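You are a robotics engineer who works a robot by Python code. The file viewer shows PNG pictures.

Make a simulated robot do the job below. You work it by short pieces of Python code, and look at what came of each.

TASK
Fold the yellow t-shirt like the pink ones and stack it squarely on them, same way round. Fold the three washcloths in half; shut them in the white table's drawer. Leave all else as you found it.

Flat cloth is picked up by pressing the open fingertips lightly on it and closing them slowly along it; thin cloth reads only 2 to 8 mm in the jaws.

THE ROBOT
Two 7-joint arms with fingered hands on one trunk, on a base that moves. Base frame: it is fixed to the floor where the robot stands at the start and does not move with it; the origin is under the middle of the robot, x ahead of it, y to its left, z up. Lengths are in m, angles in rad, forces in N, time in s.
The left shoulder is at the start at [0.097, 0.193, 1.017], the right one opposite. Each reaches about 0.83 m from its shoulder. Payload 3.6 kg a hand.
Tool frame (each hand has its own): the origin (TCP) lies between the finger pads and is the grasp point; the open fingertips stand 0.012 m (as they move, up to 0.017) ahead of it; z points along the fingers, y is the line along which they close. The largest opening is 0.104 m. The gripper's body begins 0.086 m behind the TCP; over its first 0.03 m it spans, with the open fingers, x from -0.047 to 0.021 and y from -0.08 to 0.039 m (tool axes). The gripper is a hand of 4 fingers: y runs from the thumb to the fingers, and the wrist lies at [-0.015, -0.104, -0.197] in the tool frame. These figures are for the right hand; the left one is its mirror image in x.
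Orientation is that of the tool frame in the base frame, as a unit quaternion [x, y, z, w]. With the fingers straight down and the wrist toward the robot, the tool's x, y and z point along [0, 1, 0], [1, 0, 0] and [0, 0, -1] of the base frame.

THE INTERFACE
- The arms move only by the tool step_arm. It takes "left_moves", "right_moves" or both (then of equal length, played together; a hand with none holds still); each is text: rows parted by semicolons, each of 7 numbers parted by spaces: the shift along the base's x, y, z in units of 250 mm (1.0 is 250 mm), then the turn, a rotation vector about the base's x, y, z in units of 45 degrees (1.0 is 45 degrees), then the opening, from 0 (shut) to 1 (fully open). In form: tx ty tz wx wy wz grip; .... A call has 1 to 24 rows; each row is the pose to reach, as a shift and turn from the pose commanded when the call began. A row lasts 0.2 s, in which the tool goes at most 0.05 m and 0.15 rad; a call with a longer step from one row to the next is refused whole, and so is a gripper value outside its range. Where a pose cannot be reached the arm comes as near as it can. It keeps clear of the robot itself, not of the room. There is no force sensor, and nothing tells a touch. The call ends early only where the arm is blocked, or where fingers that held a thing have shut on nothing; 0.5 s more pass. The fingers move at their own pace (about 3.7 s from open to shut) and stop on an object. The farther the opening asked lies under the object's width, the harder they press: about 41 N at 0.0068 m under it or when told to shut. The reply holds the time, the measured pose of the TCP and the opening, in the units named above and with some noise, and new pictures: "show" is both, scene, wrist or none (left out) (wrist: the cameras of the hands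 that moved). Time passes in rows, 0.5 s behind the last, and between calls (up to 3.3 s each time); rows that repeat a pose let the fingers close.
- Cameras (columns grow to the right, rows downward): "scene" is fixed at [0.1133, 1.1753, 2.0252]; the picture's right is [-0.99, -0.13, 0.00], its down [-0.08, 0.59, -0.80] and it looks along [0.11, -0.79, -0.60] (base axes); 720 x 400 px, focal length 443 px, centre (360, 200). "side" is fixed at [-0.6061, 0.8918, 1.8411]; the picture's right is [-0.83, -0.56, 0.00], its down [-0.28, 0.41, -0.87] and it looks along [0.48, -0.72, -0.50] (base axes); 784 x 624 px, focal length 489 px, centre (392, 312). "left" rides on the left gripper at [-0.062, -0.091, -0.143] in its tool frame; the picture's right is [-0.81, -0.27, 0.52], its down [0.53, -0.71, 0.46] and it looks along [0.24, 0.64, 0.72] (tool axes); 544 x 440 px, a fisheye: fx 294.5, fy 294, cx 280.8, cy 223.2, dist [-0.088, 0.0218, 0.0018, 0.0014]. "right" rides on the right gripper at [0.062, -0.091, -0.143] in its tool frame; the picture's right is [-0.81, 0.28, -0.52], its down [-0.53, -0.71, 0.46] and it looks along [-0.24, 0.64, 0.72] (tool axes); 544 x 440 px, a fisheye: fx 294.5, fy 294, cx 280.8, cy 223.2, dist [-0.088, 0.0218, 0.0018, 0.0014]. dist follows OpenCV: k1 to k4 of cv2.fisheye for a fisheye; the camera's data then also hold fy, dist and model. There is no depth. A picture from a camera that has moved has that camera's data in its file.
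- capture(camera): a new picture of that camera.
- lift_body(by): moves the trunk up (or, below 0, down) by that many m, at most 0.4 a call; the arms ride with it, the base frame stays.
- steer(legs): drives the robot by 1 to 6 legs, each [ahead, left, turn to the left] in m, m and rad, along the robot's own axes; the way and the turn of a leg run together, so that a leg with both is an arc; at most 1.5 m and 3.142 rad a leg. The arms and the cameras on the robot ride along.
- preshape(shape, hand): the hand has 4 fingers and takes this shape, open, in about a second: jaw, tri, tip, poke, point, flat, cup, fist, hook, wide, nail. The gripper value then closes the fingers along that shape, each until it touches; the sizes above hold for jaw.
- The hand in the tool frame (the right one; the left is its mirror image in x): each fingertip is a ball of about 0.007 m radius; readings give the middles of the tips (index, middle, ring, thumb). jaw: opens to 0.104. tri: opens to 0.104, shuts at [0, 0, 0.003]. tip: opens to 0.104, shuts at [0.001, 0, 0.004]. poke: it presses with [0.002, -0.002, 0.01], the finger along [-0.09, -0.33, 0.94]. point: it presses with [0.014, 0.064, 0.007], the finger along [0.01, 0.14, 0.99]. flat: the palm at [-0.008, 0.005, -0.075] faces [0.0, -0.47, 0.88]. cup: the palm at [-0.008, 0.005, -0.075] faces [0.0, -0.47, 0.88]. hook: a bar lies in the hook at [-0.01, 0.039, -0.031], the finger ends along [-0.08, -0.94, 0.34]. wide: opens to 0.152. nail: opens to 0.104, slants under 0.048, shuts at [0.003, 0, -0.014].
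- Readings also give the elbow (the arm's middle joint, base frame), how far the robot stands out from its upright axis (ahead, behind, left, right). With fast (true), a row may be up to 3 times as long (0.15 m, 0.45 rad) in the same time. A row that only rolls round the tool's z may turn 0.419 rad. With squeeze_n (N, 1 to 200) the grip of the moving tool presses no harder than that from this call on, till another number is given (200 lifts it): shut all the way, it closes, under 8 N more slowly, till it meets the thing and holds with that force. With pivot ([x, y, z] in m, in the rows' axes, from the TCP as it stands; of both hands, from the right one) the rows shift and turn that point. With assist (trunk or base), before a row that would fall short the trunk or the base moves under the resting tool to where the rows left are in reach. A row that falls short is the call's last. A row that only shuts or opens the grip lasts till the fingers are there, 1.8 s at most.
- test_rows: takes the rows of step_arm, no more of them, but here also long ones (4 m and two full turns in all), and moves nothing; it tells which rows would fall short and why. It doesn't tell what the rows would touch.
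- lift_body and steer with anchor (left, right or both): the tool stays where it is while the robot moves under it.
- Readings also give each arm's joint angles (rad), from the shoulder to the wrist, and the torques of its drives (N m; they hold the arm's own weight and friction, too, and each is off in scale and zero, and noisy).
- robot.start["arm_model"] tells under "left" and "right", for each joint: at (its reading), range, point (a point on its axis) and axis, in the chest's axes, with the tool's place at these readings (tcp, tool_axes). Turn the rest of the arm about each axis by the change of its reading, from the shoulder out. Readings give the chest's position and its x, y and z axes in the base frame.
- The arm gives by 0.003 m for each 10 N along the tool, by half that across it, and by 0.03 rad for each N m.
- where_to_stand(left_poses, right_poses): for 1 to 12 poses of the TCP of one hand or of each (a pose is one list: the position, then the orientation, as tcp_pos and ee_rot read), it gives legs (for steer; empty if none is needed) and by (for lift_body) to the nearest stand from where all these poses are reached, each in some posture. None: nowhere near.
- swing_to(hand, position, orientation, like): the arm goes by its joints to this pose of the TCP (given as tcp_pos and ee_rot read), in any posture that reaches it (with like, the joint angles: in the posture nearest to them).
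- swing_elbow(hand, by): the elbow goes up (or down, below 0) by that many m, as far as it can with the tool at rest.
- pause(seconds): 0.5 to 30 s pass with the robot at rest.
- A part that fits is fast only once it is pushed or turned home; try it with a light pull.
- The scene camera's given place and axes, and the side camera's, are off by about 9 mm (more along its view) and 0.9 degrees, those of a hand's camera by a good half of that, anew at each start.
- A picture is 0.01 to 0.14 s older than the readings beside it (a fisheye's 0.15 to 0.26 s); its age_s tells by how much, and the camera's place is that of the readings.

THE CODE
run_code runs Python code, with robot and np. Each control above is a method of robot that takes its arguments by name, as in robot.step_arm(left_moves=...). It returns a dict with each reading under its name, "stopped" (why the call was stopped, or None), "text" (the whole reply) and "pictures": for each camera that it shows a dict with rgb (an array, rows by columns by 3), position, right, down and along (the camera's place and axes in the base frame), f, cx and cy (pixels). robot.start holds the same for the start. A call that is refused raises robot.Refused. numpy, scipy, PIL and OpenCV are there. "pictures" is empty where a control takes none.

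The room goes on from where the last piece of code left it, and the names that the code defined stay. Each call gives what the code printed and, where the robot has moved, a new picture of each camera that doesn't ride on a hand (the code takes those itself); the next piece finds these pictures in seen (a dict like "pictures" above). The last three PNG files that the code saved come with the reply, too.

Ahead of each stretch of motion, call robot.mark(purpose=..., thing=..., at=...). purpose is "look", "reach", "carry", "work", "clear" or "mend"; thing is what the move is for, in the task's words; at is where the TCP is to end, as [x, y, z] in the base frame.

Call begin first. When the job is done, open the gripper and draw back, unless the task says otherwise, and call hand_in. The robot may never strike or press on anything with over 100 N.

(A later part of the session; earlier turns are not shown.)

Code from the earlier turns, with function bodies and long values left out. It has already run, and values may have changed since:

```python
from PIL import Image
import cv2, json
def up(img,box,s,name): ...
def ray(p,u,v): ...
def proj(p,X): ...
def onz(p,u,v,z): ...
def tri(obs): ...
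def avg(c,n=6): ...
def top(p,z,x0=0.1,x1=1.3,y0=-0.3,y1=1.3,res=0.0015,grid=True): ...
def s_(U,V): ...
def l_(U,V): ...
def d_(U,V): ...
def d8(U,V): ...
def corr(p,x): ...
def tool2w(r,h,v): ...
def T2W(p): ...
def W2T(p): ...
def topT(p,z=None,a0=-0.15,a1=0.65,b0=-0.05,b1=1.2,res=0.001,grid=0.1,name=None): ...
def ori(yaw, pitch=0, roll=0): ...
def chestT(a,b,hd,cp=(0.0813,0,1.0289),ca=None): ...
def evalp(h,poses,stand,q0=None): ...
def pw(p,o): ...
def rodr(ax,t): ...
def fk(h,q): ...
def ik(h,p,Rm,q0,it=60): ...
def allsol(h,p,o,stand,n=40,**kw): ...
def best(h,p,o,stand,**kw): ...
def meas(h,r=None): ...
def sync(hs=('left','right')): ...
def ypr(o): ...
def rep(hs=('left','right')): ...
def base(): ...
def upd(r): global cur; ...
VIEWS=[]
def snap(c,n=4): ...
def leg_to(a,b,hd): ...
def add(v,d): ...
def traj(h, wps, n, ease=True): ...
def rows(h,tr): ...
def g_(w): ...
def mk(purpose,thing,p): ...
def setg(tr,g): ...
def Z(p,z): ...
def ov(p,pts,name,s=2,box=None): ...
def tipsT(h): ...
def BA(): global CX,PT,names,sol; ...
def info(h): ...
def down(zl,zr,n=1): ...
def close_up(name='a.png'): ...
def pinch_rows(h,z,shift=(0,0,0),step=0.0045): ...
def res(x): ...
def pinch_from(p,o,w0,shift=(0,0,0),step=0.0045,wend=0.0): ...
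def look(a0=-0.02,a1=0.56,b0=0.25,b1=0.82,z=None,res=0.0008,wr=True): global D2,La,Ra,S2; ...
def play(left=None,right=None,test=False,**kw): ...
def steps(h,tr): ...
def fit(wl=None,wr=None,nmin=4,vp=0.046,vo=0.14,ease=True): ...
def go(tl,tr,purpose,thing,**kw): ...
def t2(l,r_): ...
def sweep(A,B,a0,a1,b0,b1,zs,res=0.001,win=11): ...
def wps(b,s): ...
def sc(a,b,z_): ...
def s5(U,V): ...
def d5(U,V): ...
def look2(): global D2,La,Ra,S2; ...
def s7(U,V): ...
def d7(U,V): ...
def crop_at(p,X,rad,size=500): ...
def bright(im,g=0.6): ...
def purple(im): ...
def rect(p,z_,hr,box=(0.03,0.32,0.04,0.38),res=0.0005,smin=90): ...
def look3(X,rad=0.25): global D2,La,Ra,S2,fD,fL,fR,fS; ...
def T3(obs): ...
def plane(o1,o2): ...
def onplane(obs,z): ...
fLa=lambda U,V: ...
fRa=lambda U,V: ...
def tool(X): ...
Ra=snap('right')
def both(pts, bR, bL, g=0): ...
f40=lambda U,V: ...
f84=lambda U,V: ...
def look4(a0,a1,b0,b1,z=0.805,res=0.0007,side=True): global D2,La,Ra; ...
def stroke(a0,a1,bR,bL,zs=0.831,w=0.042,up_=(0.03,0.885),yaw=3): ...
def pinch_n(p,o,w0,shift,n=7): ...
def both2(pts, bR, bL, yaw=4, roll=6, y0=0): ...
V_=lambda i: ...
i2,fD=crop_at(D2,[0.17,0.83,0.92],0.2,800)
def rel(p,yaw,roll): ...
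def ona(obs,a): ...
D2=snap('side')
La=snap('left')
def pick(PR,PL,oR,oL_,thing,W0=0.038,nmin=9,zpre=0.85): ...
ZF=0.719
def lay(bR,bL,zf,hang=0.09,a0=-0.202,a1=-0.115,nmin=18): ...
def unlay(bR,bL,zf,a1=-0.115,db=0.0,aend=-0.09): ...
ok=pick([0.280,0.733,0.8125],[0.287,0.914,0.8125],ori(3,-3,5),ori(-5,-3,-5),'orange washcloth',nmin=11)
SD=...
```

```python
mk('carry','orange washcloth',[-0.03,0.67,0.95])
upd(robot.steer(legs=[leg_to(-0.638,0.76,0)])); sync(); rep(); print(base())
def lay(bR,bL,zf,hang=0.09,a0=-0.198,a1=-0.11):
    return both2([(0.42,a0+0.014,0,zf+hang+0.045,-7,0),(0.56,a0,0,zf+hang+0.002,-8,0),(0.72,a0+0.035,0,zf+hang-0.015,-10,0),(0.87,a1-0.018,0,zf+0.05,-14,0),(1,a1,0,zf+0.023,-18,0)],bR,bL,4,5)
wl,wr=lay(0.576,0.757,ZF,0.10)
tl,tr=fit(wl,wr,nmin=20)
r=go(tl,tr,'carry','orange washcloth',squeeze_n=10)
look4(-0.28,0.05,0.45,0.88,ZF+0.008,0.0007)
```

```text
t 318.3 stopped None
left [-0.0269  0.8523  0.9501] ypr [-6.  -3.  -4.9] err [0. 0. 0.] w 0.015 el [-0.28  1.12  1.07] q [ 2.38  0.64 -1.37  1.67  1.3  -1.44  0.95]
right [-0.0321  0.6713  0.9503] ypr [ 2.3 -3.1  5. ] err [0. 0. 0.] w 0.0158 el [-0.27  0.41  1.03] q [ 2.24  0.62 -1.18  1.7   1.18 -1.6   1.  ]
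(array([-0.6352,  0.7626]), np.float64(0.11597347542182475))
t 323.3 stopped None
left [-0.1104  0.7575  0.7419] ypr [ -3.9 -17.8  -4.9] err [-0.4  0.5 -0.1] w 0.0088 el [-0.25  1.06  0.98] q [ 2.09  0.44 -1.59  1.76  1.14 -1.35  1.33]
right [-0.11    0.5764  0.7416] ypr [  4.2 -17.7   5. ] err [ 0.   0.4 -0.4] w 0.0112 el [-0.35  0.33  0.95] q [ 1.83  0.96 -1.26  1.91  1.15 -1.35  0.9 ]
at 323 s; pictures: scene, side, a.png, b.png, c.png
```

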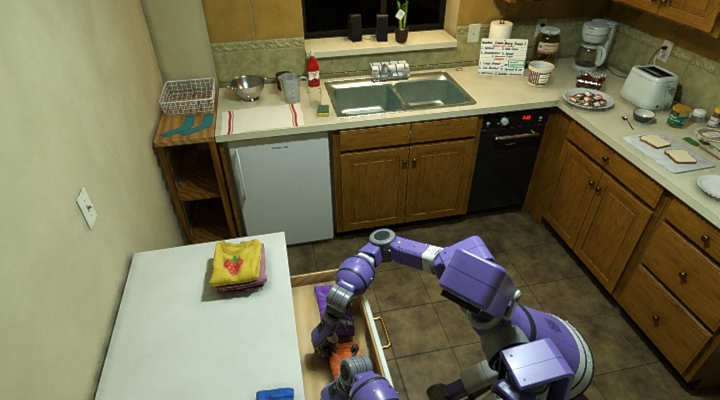

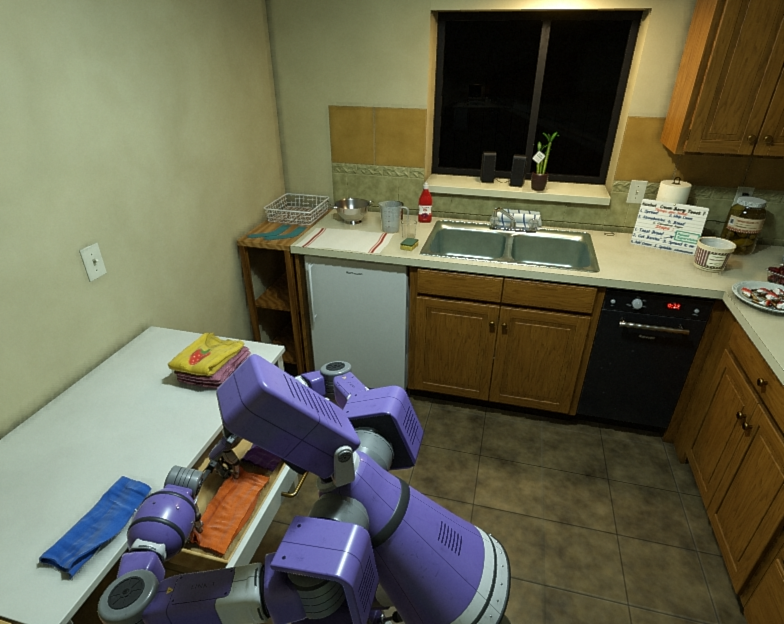

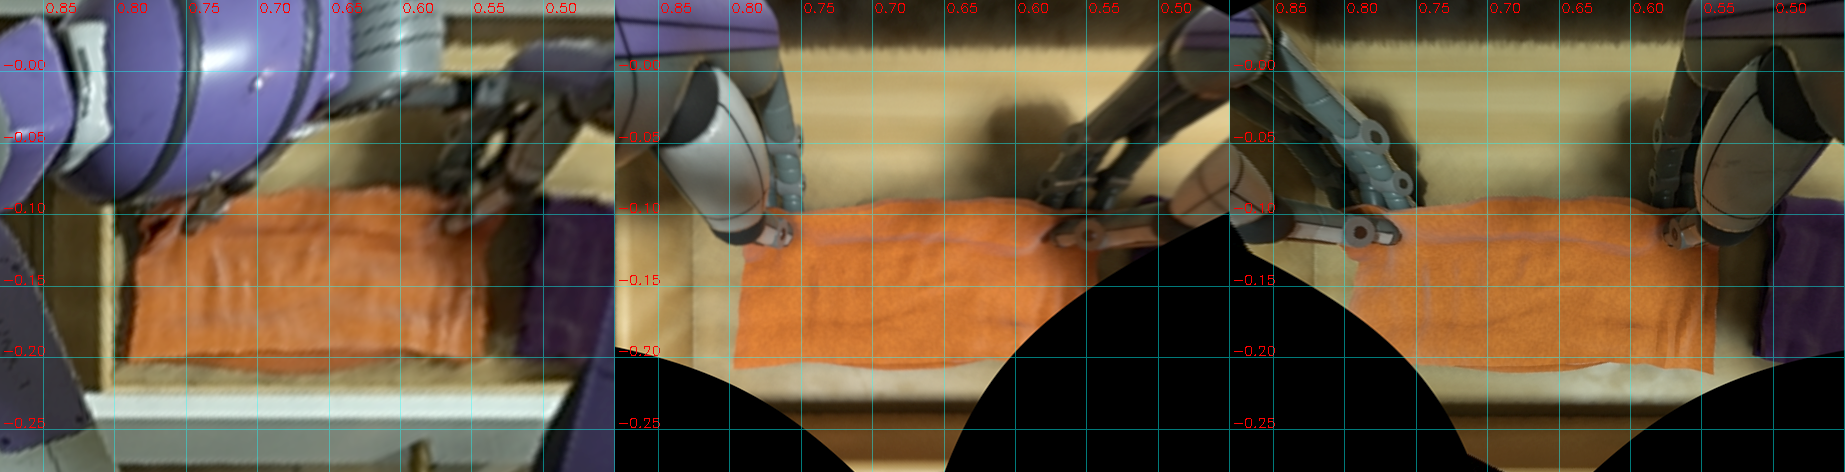

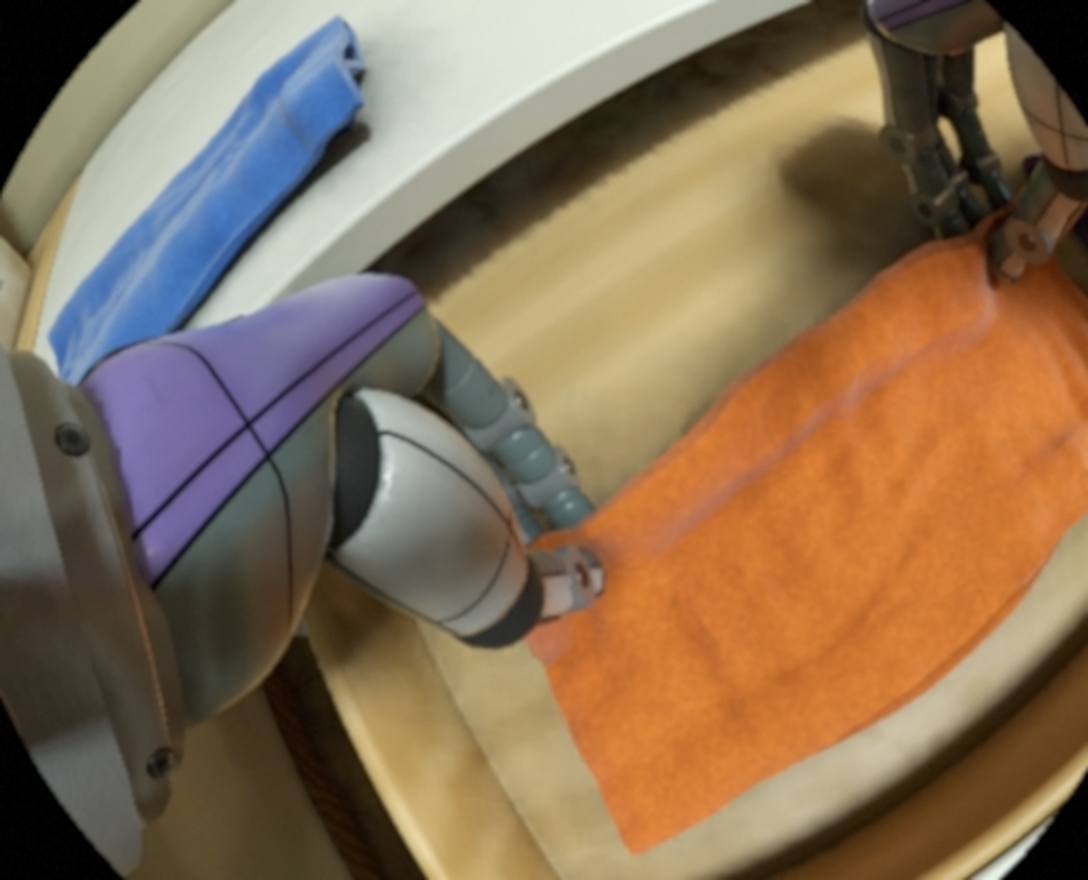

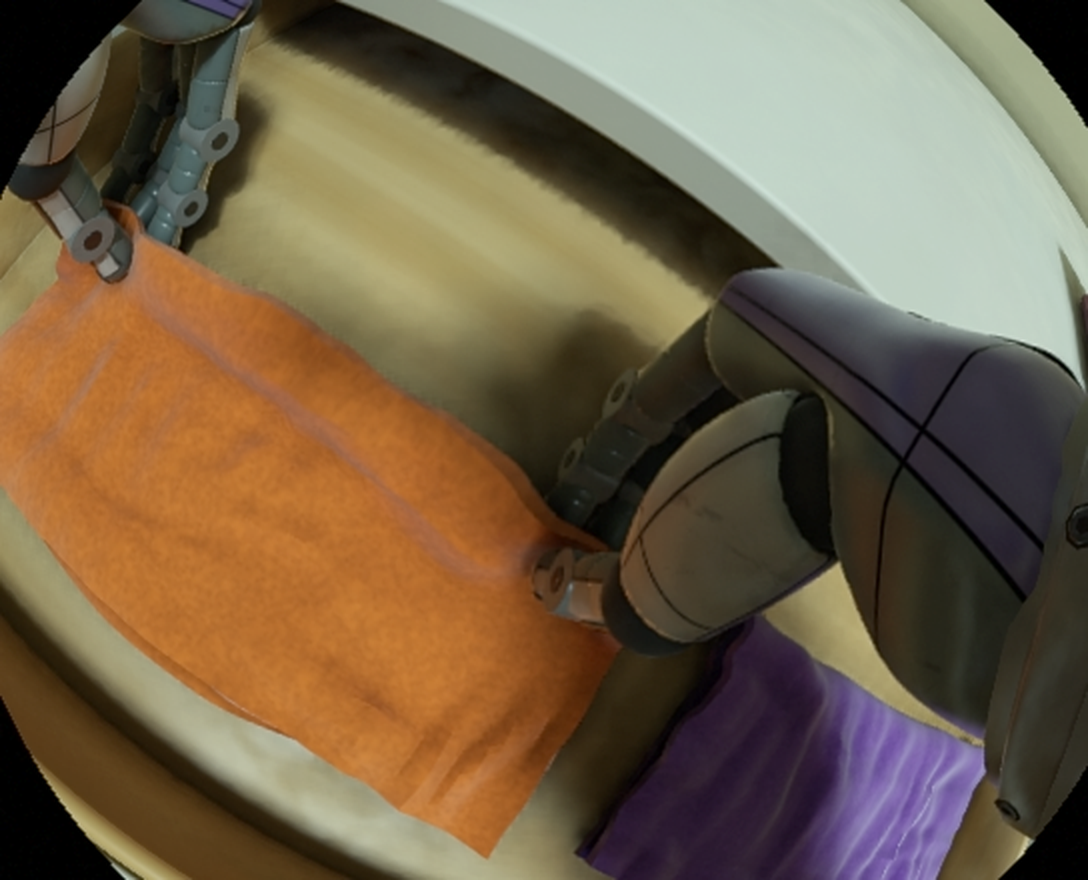

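```python
wl,wr=unlay(0.576,0.757,ZF,a1=-0.11,db=0.05,aend=-0.06)
tl,tr=fit(wl,wr,nmin=13,ease=False)
r=go(tl,tr,'clear','orange washcloth')
look4(-0.28,0.05,0.2,0.88,ZF+0.010,0.0009,side=True)
ims=[topT(p,0.809,-0.02,0.2,0.66,1.02,0.0006,0.02) for p in (D2,La,Ra)]
Image.fromarray(bright(np.hstack(ims),0.8)).save('b.png')
```

```text
t 326.4 stopped None
left [-0.0599  0.8077  0.8952] ypr [-4.  -4.  -4.9] err [0.1 0.7 0.2] w 0.0371 el [-0.27  1.11  1.05] q [ 2.34  0.59 -1.47  1.83  1.21 -1.42  1.21]
right [-0.0604  0.6258  0.8948] ypr [ 4.  -4.3  5.1] err [-0.4 -0.2 -0.2] w 0.0377 el [-0.3   0.36  1.  ] q [ 2.11  0.81 -1.17  1.89  1.17 -1.51  0.98]
at 326 s; pictures: scene, side, c.png, b.png
```

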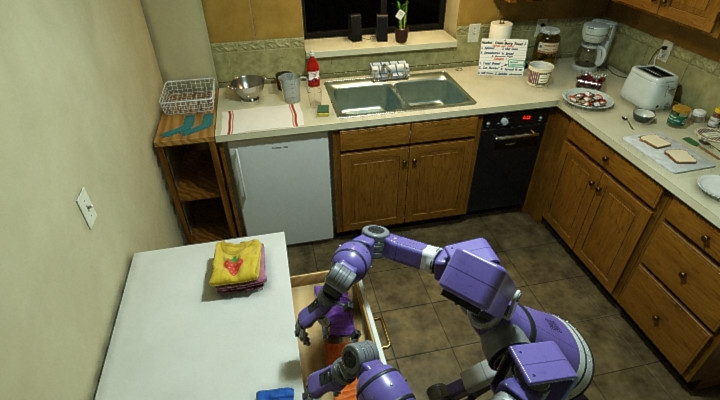

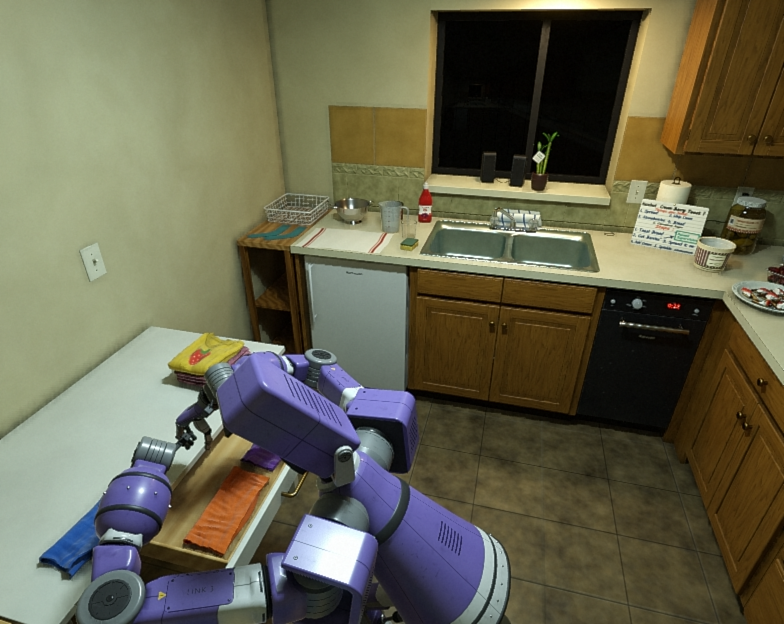

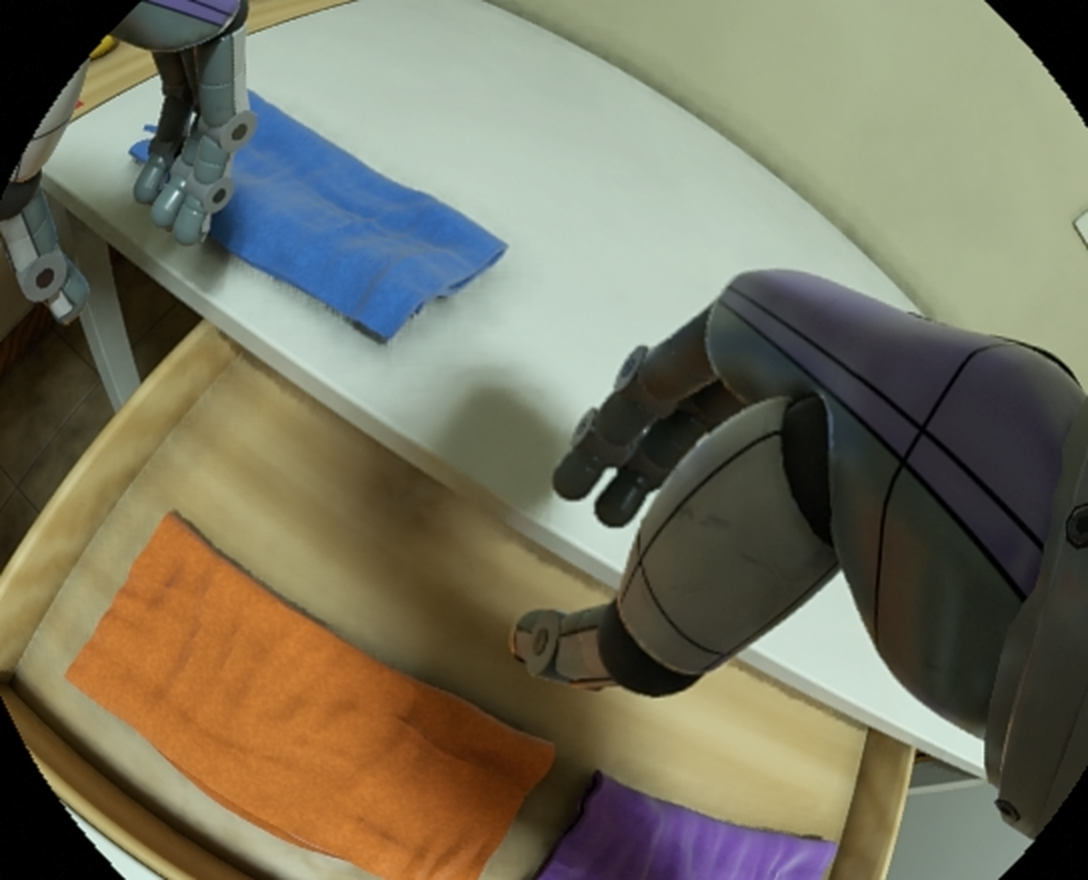

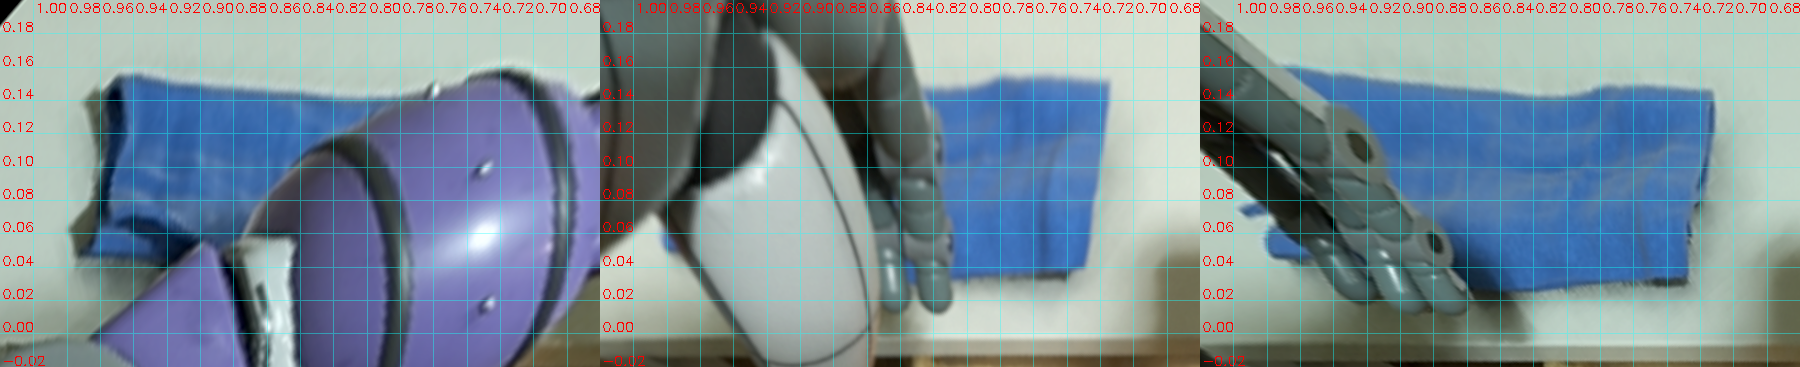

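```python
X=np.array([0.085,0.71,0.812]); c=[]
for i,(cam,p) in enumerate(VIEWS):
    if i>192 and cam in('left','right'):
        v=T2W(X)-p['position']; uv=proj(p,T2W(X)); P_=W2T(p['position'])
        if v@p['along']/np.linalg.norm(v)>0.4 and 15<uv[0]<530 and 15<uv[1]<425 and P_[1]<0.70: c.append((i,cam,P_.round(2),round(float(np.linalg.norm(v)),2)))
for x in c: print(x)
sel=[x[0] for x in sorted(c,key=lambda x:x[3])[:8]]; print(sel)
ims=[]
for i in sel:
    p=V_(i); im,_=crop_at(p,X,0.09,420); im=bright(im,0.6).copy()
    for a_ in (0.03,0.06,0.09,0.12):
        uv=(proj(p,T2W([a_,0.70,0.802]))-proj(p,T2W(X))); d=np.linalg.norm(T2W(X)-p['position']); s=420/(2*p['f']*0.09/d)
        cv2.circle(im,(int(210+uv[0]*s),int(210+uv[1]*s)),2,(255,0,0),-1)
    ims.append(im)
while len(ims)<8: ims.append(np.zeros_like(ims[0]))
Image.fromarray(np.vstack([np.hstack(ims[:4]),np.hstack(ims[4:8])])).save('a.png')
```

```text
(211, 'right', array([-0.22,  0.61,  0.83]), 0.32)
(215, 'right', array([-0.2 ,  0.61,  0.78]), 0.3)
(219, 'right', array([-0.36,  0.61,  0.77]), 0.46)
(224, 'left', array([-0.02,  0.59,  1.04]), 0.28)
(225, 'right', array([-0.02,  0.5 ,  1.04]), 0.32)
(228, 'left', array([0.02, 0.59, 1.09]), 0.31)
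(229, 'right', array([0.02, 0.51, 1.09]), 0.35)
(232, 'left', array([-0.16,  0.43,  0.91]), 0.39)
(236, 'left', array([-0.17,  0.47,  1.05]), 0.42)
(237, 'right', array([-0.17,  0.39,  1.05]), 0.47)
(250, 'right', array([-0.14,  0.67,  1.05]), 0.33)
[224, 215, 228, 211, 225, 250, 229, 232]
at 326 s; pictures: a.png
```

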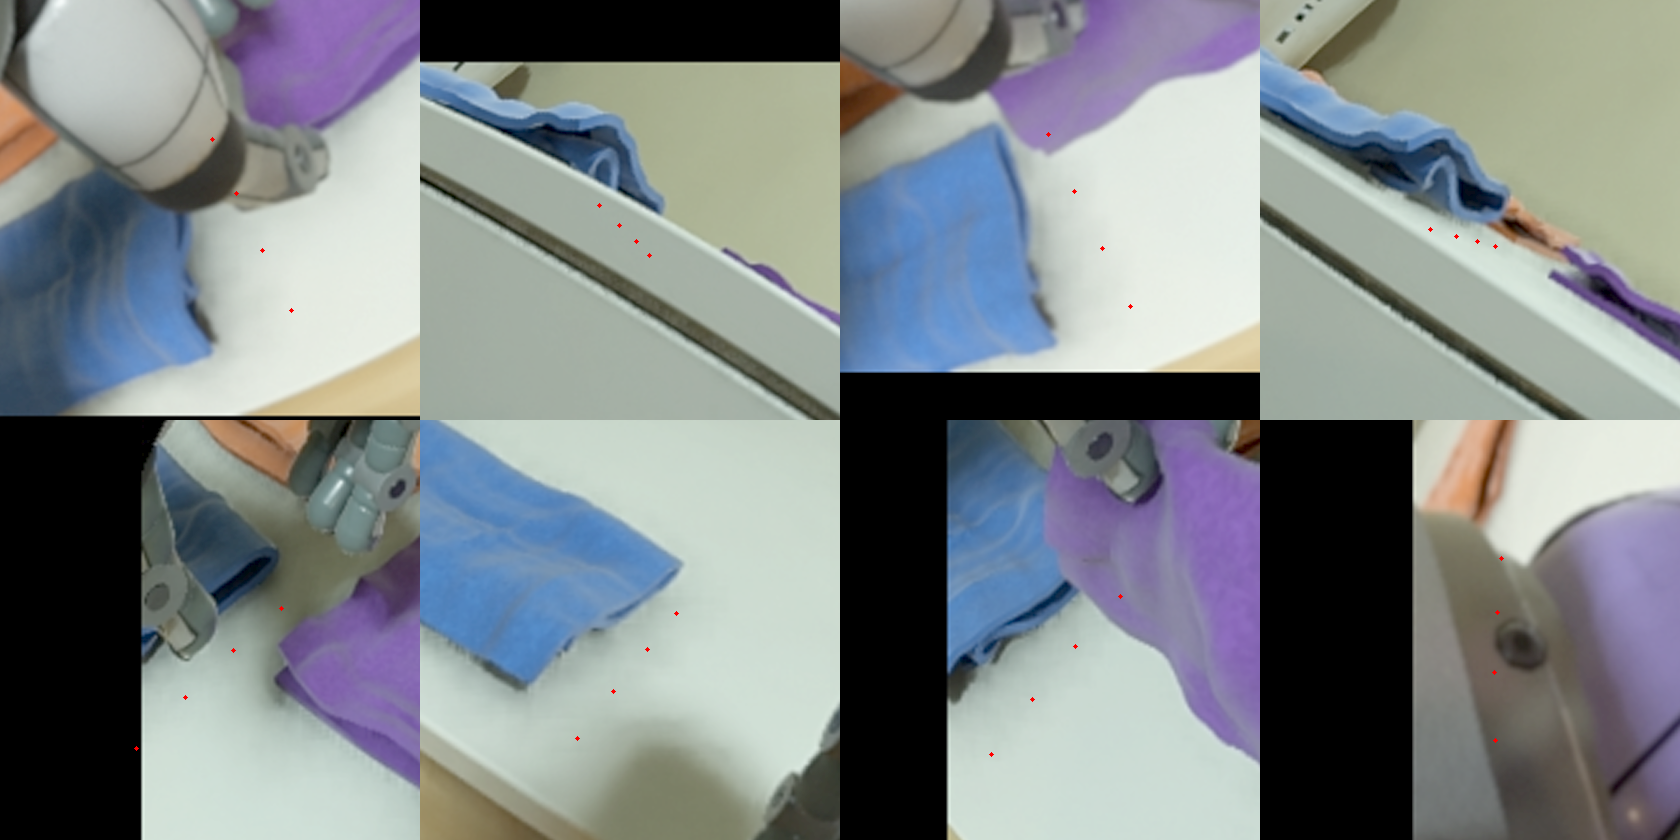

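```python
ok=pick([0.116,0.744,0.8125],[0.125,0.921,0.8125],ori(2,-3,5),ori(-6,-3,-5),'blue washcloth',nmin=12,zpre=0.86)
print(ok)
if ok:
    wr=[(0.45,[0.095,0.738,0.89],ori(3,-3,5),0),(1,[-0.03,0.66,0.94],ori(4,-5,5),0)]
    wl=[(0.45,[0.099,0.915,0.89],ori(-5,-3,-5),0),(1,[-0.03,0.837,0.94],ori(-4,-5,-5),0)]
    tl,tr=fit(wl,wr,nmin=13); r=go(tl,tr,'carry','blue washcloth',squeeze_n=10)
look3([-0.03,0.74,0.88],0.18)
```

```text
t 332.9 stopped None
left [0.1185 0.9209 0.8135] ypr [-5.9 -3.  -4.9] err [ 0.5 -0.1  2. ] w 0.0139 el [-0.24  1.06  1.  ] q [ 2.16  0.43 -1.45  0.88  1.33 -1.03  0.41]
right [0.1091 0.744  0.8141] ypr [ 1.9 -3.   4.9] err [ 0.1 -0.   2.6] w 0.0119 el [-0.23  0.55  0.99] q [ 2.1   0.14 -1.3   0.84  1.   -1.17  0.71]
True
t 336.0 stopped None
left [-0.0304  0.8375  0.9401] ypr [-4.1 -5.1 -4.9] err [-0.4  0.5  0.1] w 0.0134 el [-0.27  1.11  1.07] q [ 2.39  0.6  -1.41  1.65  1.31 -1.45  1.02]
right [-0.03    0.6597  0.94  ] ypr [ 4.1 -4.8  5.1] err [-0.  -0.3  0. ] w 0.0092 el [-0.27  0.41  1.02] q [ 2.2   0.63 -1.13  1.68  1.19 -1.6   0.92]
at 338 s; pictures: scene, side, a.png, b.png, c.png
```

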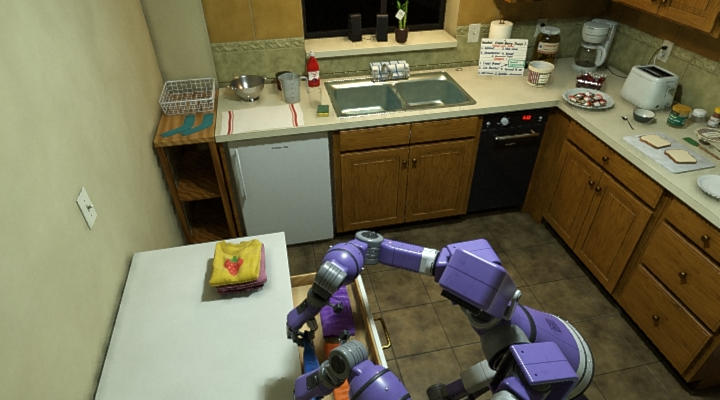

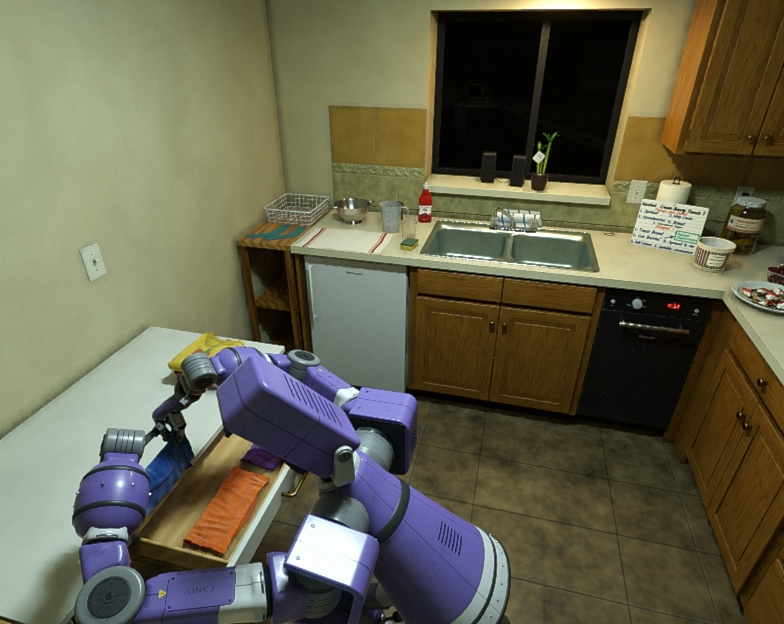

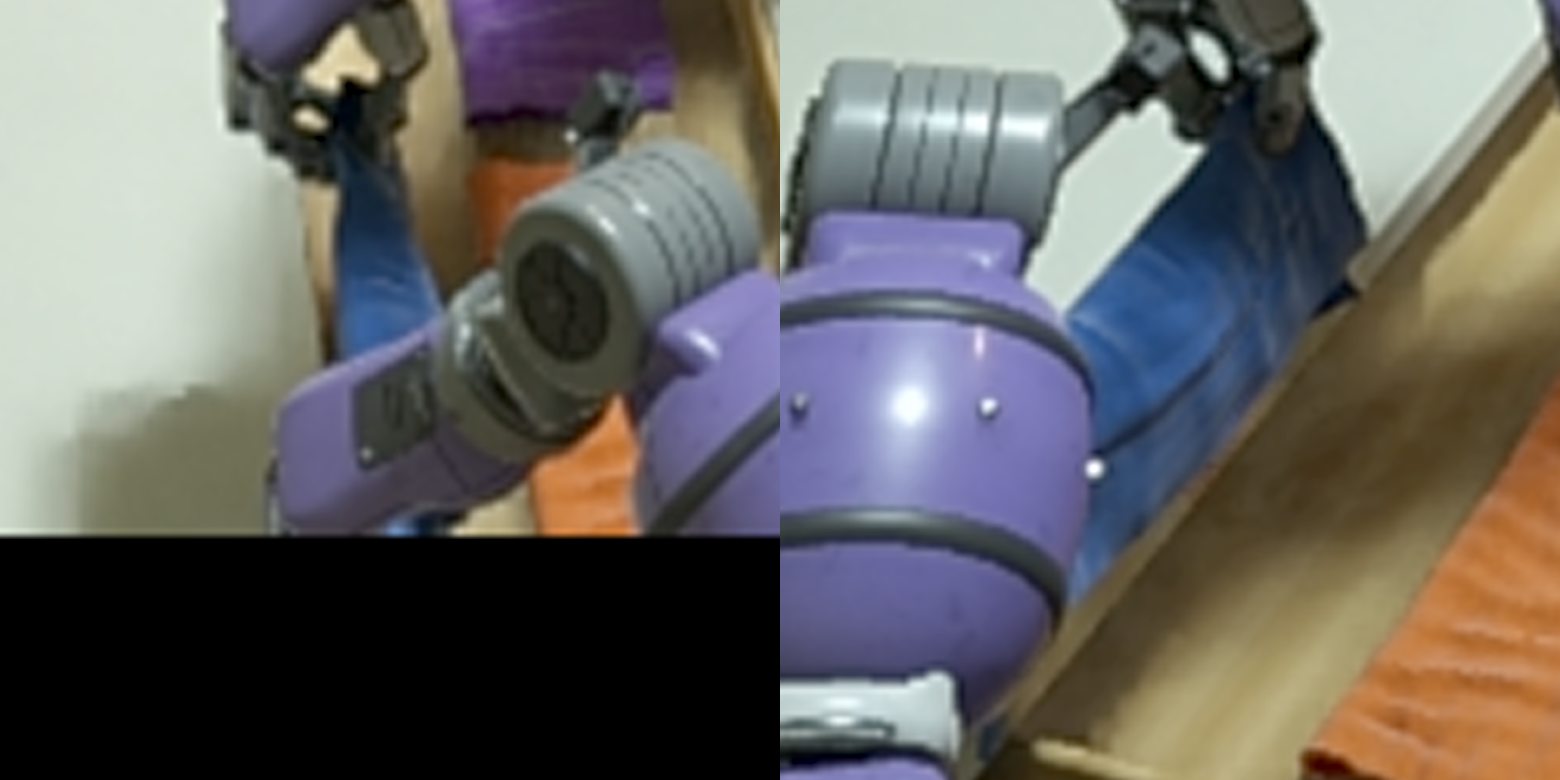

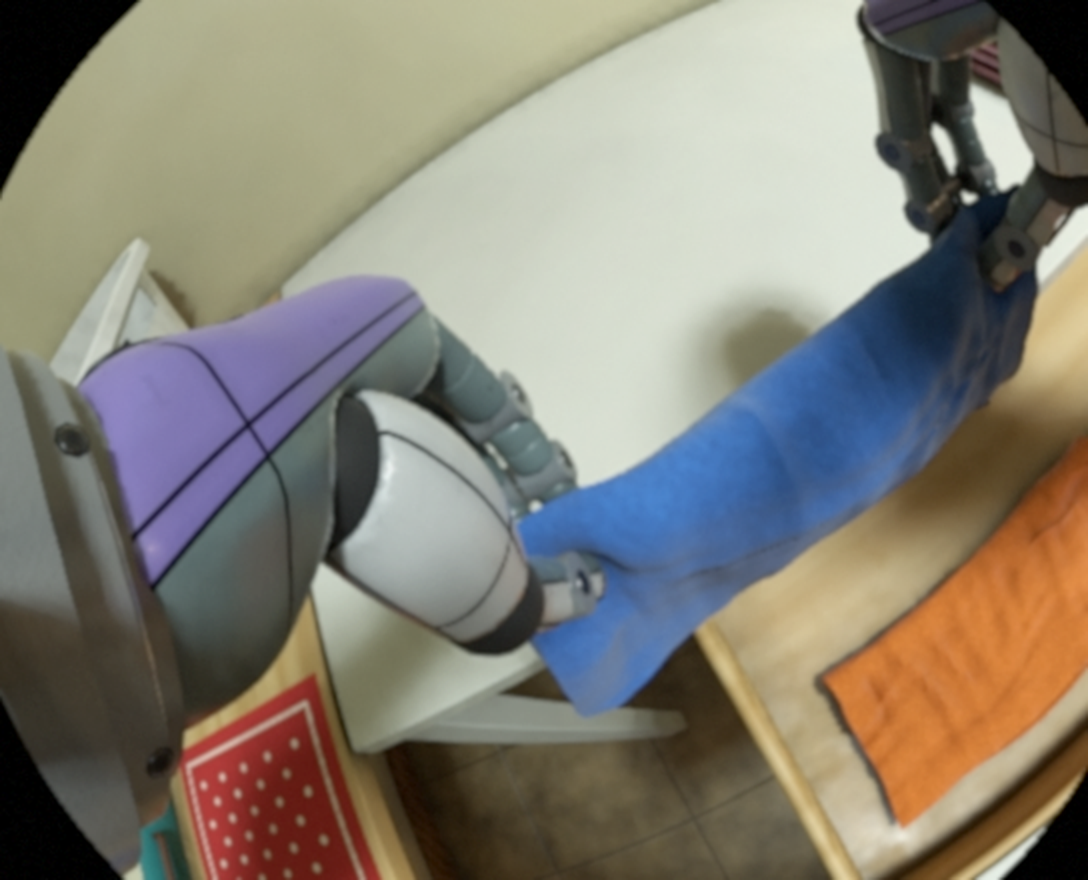

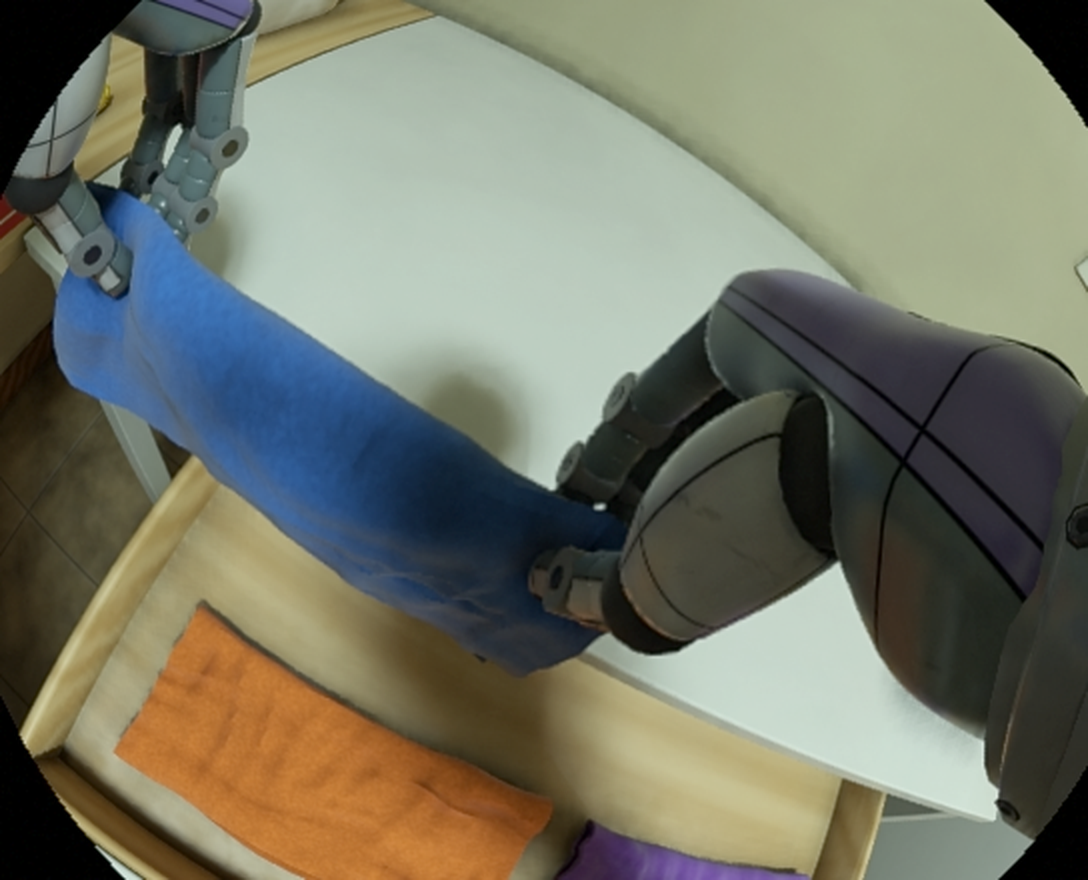

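```python
print('near R',T3([fD(1368-780,243),(La,1020/2,368/2),(Ra,520/2,675/2)]))
print('far R',T3([fD(1357-780,293),(La,988/2,403/2),(Ra,482/2,660/2)]))
print('near L',T3([(La,590/2,715/2),(Ra,72/2,385/2)]))
print('orange far-left',T3([(La,822/2,680/2),(Ra,203/2,607/2),fD(1305-780,755)]),'near-left',T3([(La,903/2,825/2),(Ra,115/2,752/2)]))
```

```text
near R (array([-0.047,  0.633,  0.86 ]), [0.0032, 0.0009, 0.0025])
far R (array([-0.043,  0.646,  0.838]), [0.002, 0.0025, 0.0028])
near L (array([-0.057,  0.888,  0.846]), [0.002, 0.002])
orange far-left (array([-0.09 ,  0.788,  0.737]), [0.0037, 0.0028, 0.0013]) near-left (array([-0.209,  0.792,  0.725]), [0.0027, 0.0027])
at 338 s; pictures: none, as the robot has not moved
```

```python
zf=0.731
wl,wr=both2([(0.40,-0.175,0,zf+0.15,-7,0),(0.54,-0.192,0,zf+0.102,-8,0),(0.72,-0.15,0,zf+0.083,-10,0),(0.87,-0.116,0,zf+0.05,-14,0),(1,-0.10,0,zf+0.022,-18,0)],0.578,0.755,4,5)
tl,tr=fit(wl,wr,nmin=21)
r=go(tl,tr,'carry','blue washcloth',squeeze_n=10)
look4(-0.28,0.05,0.45,0.88,ZF+0.02,0.0007)
```

```text
t 342.7 stopped None
left [-0.1005  0.755   0.7529] ypr [ -4.  -17.9  -4.9] err [-0.5 -0.  -0.1] w 0.0133 el [-0.24  1.06  0.99] q [ 2.14  0.43 -1.61  1.72  1.19 -1.33  1.31]
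right [-0.0998  0.5777  0.7526] ypr [  4.1 -18.    5.2] err [ 0.2 -0.3 -0.4] w 0.0087 el [-0.34  0.34  0.95] q [ 1.86  0.93 -1.25  1.87  1.18 -1.38  0.87]
at 343 s; pictures: scene, side, a.png, b.png, c.png
```

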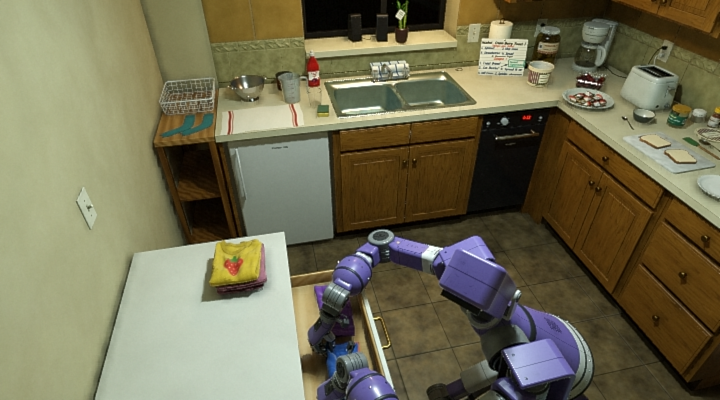

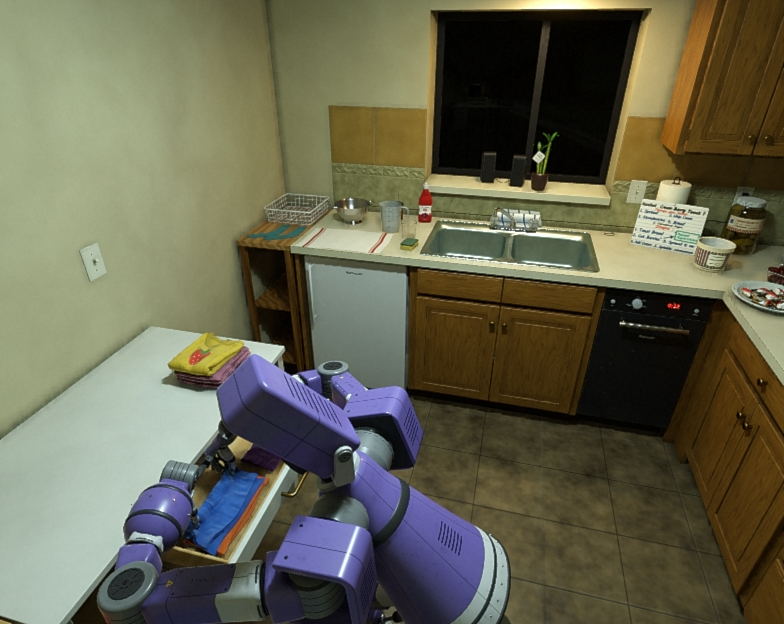

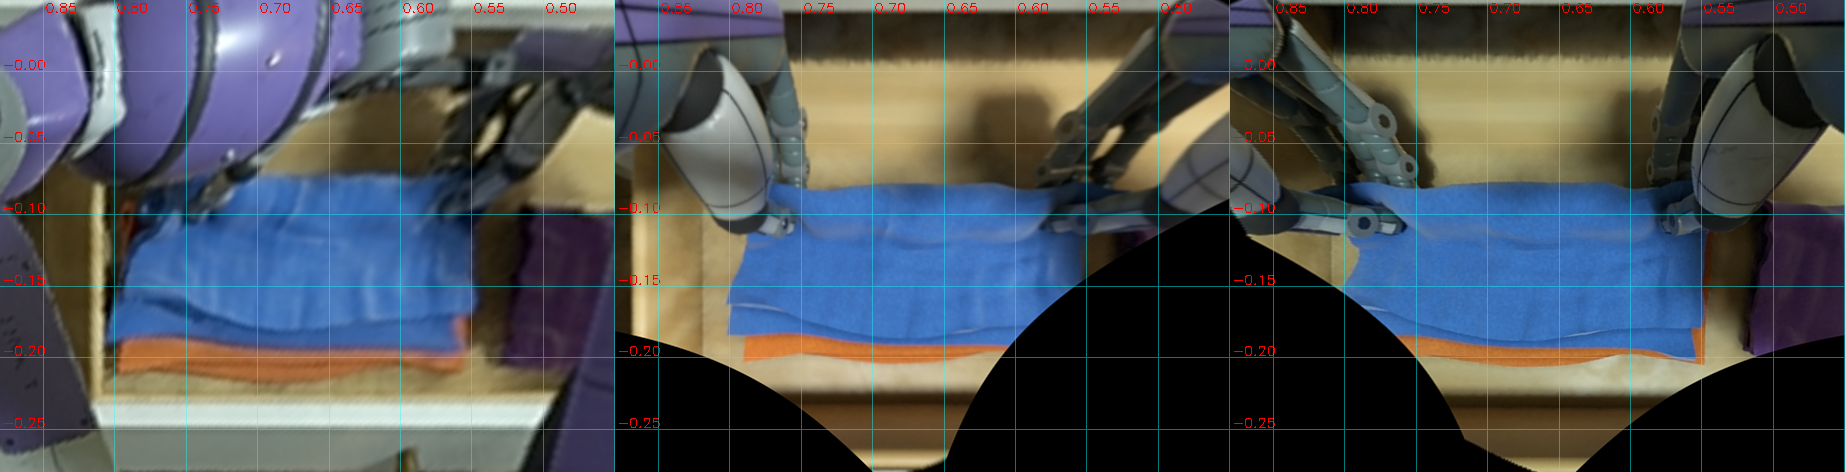

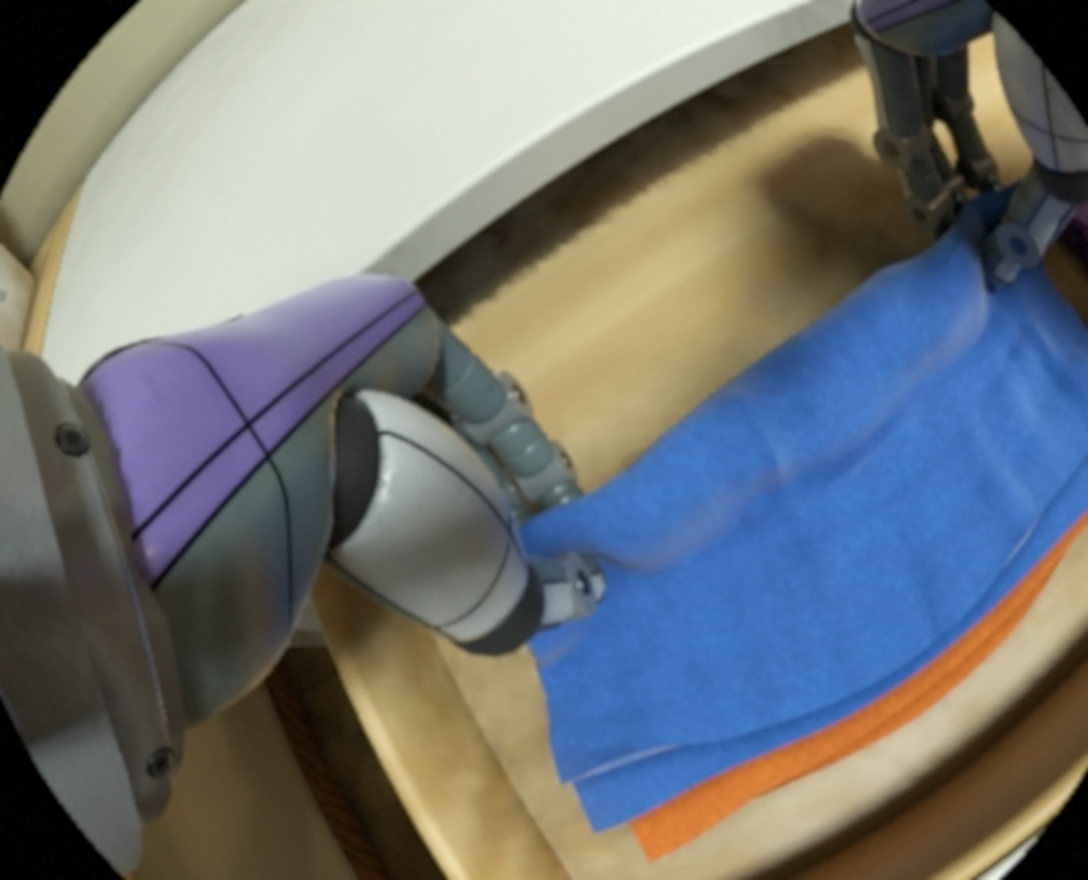

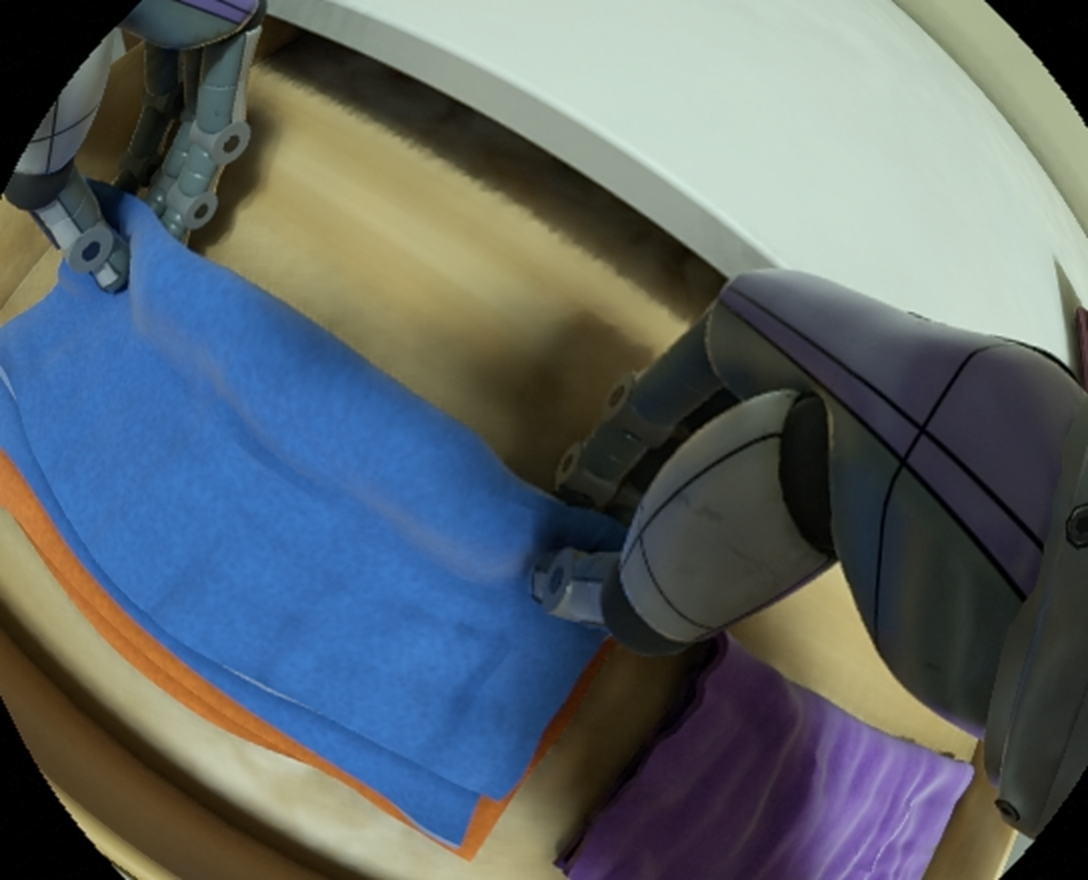

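```python
a1=-0.10
wl,wr=both2([(0.22,a1+0.001,0,zf+0.024,-18,0.028),(0.32,a1+0.003,0,zf+0.026,-17,0.035),(0.5,a1+0.014,0,zf+0.04,-11,0.038),(0.72,a1+0.012,0,zf+0.095,-5,0.038),(1,-0.115,0,0.885,0,0.038)],0.578,0.755,4,5)
tl,tr=fit(wl,wr,nmin=13,ease=False)
r=go(tl,tr,'clear','blue washcloth')
look4(-0.28,0.05,0.2,0.88,ZF+0.02,0.0009)
```

```text
t 346.4 stopped None
left [-0.1148  0.7554  0.8849] ypr [-4.   0.  -4.7] err [ 0.2  0.4 -0.1] w 0.0371 el [-0.25  1.08  1.06] q [ 2.37  0.5  -1.52  2.04  1.11 -1.48  1.51]
right [-0.1148  0.5779  0.8848] ypr [4.1 0.2 4.9] err [ 0.2 -0.1 -0.2] w 0.0377 el [-0.37  0.31  1.  ] q [ 2.02  1.08 -1.11  2.19  1.16 -1.44  1.02]
at 346 s; pictures: scene, side, b.png, c.png
```

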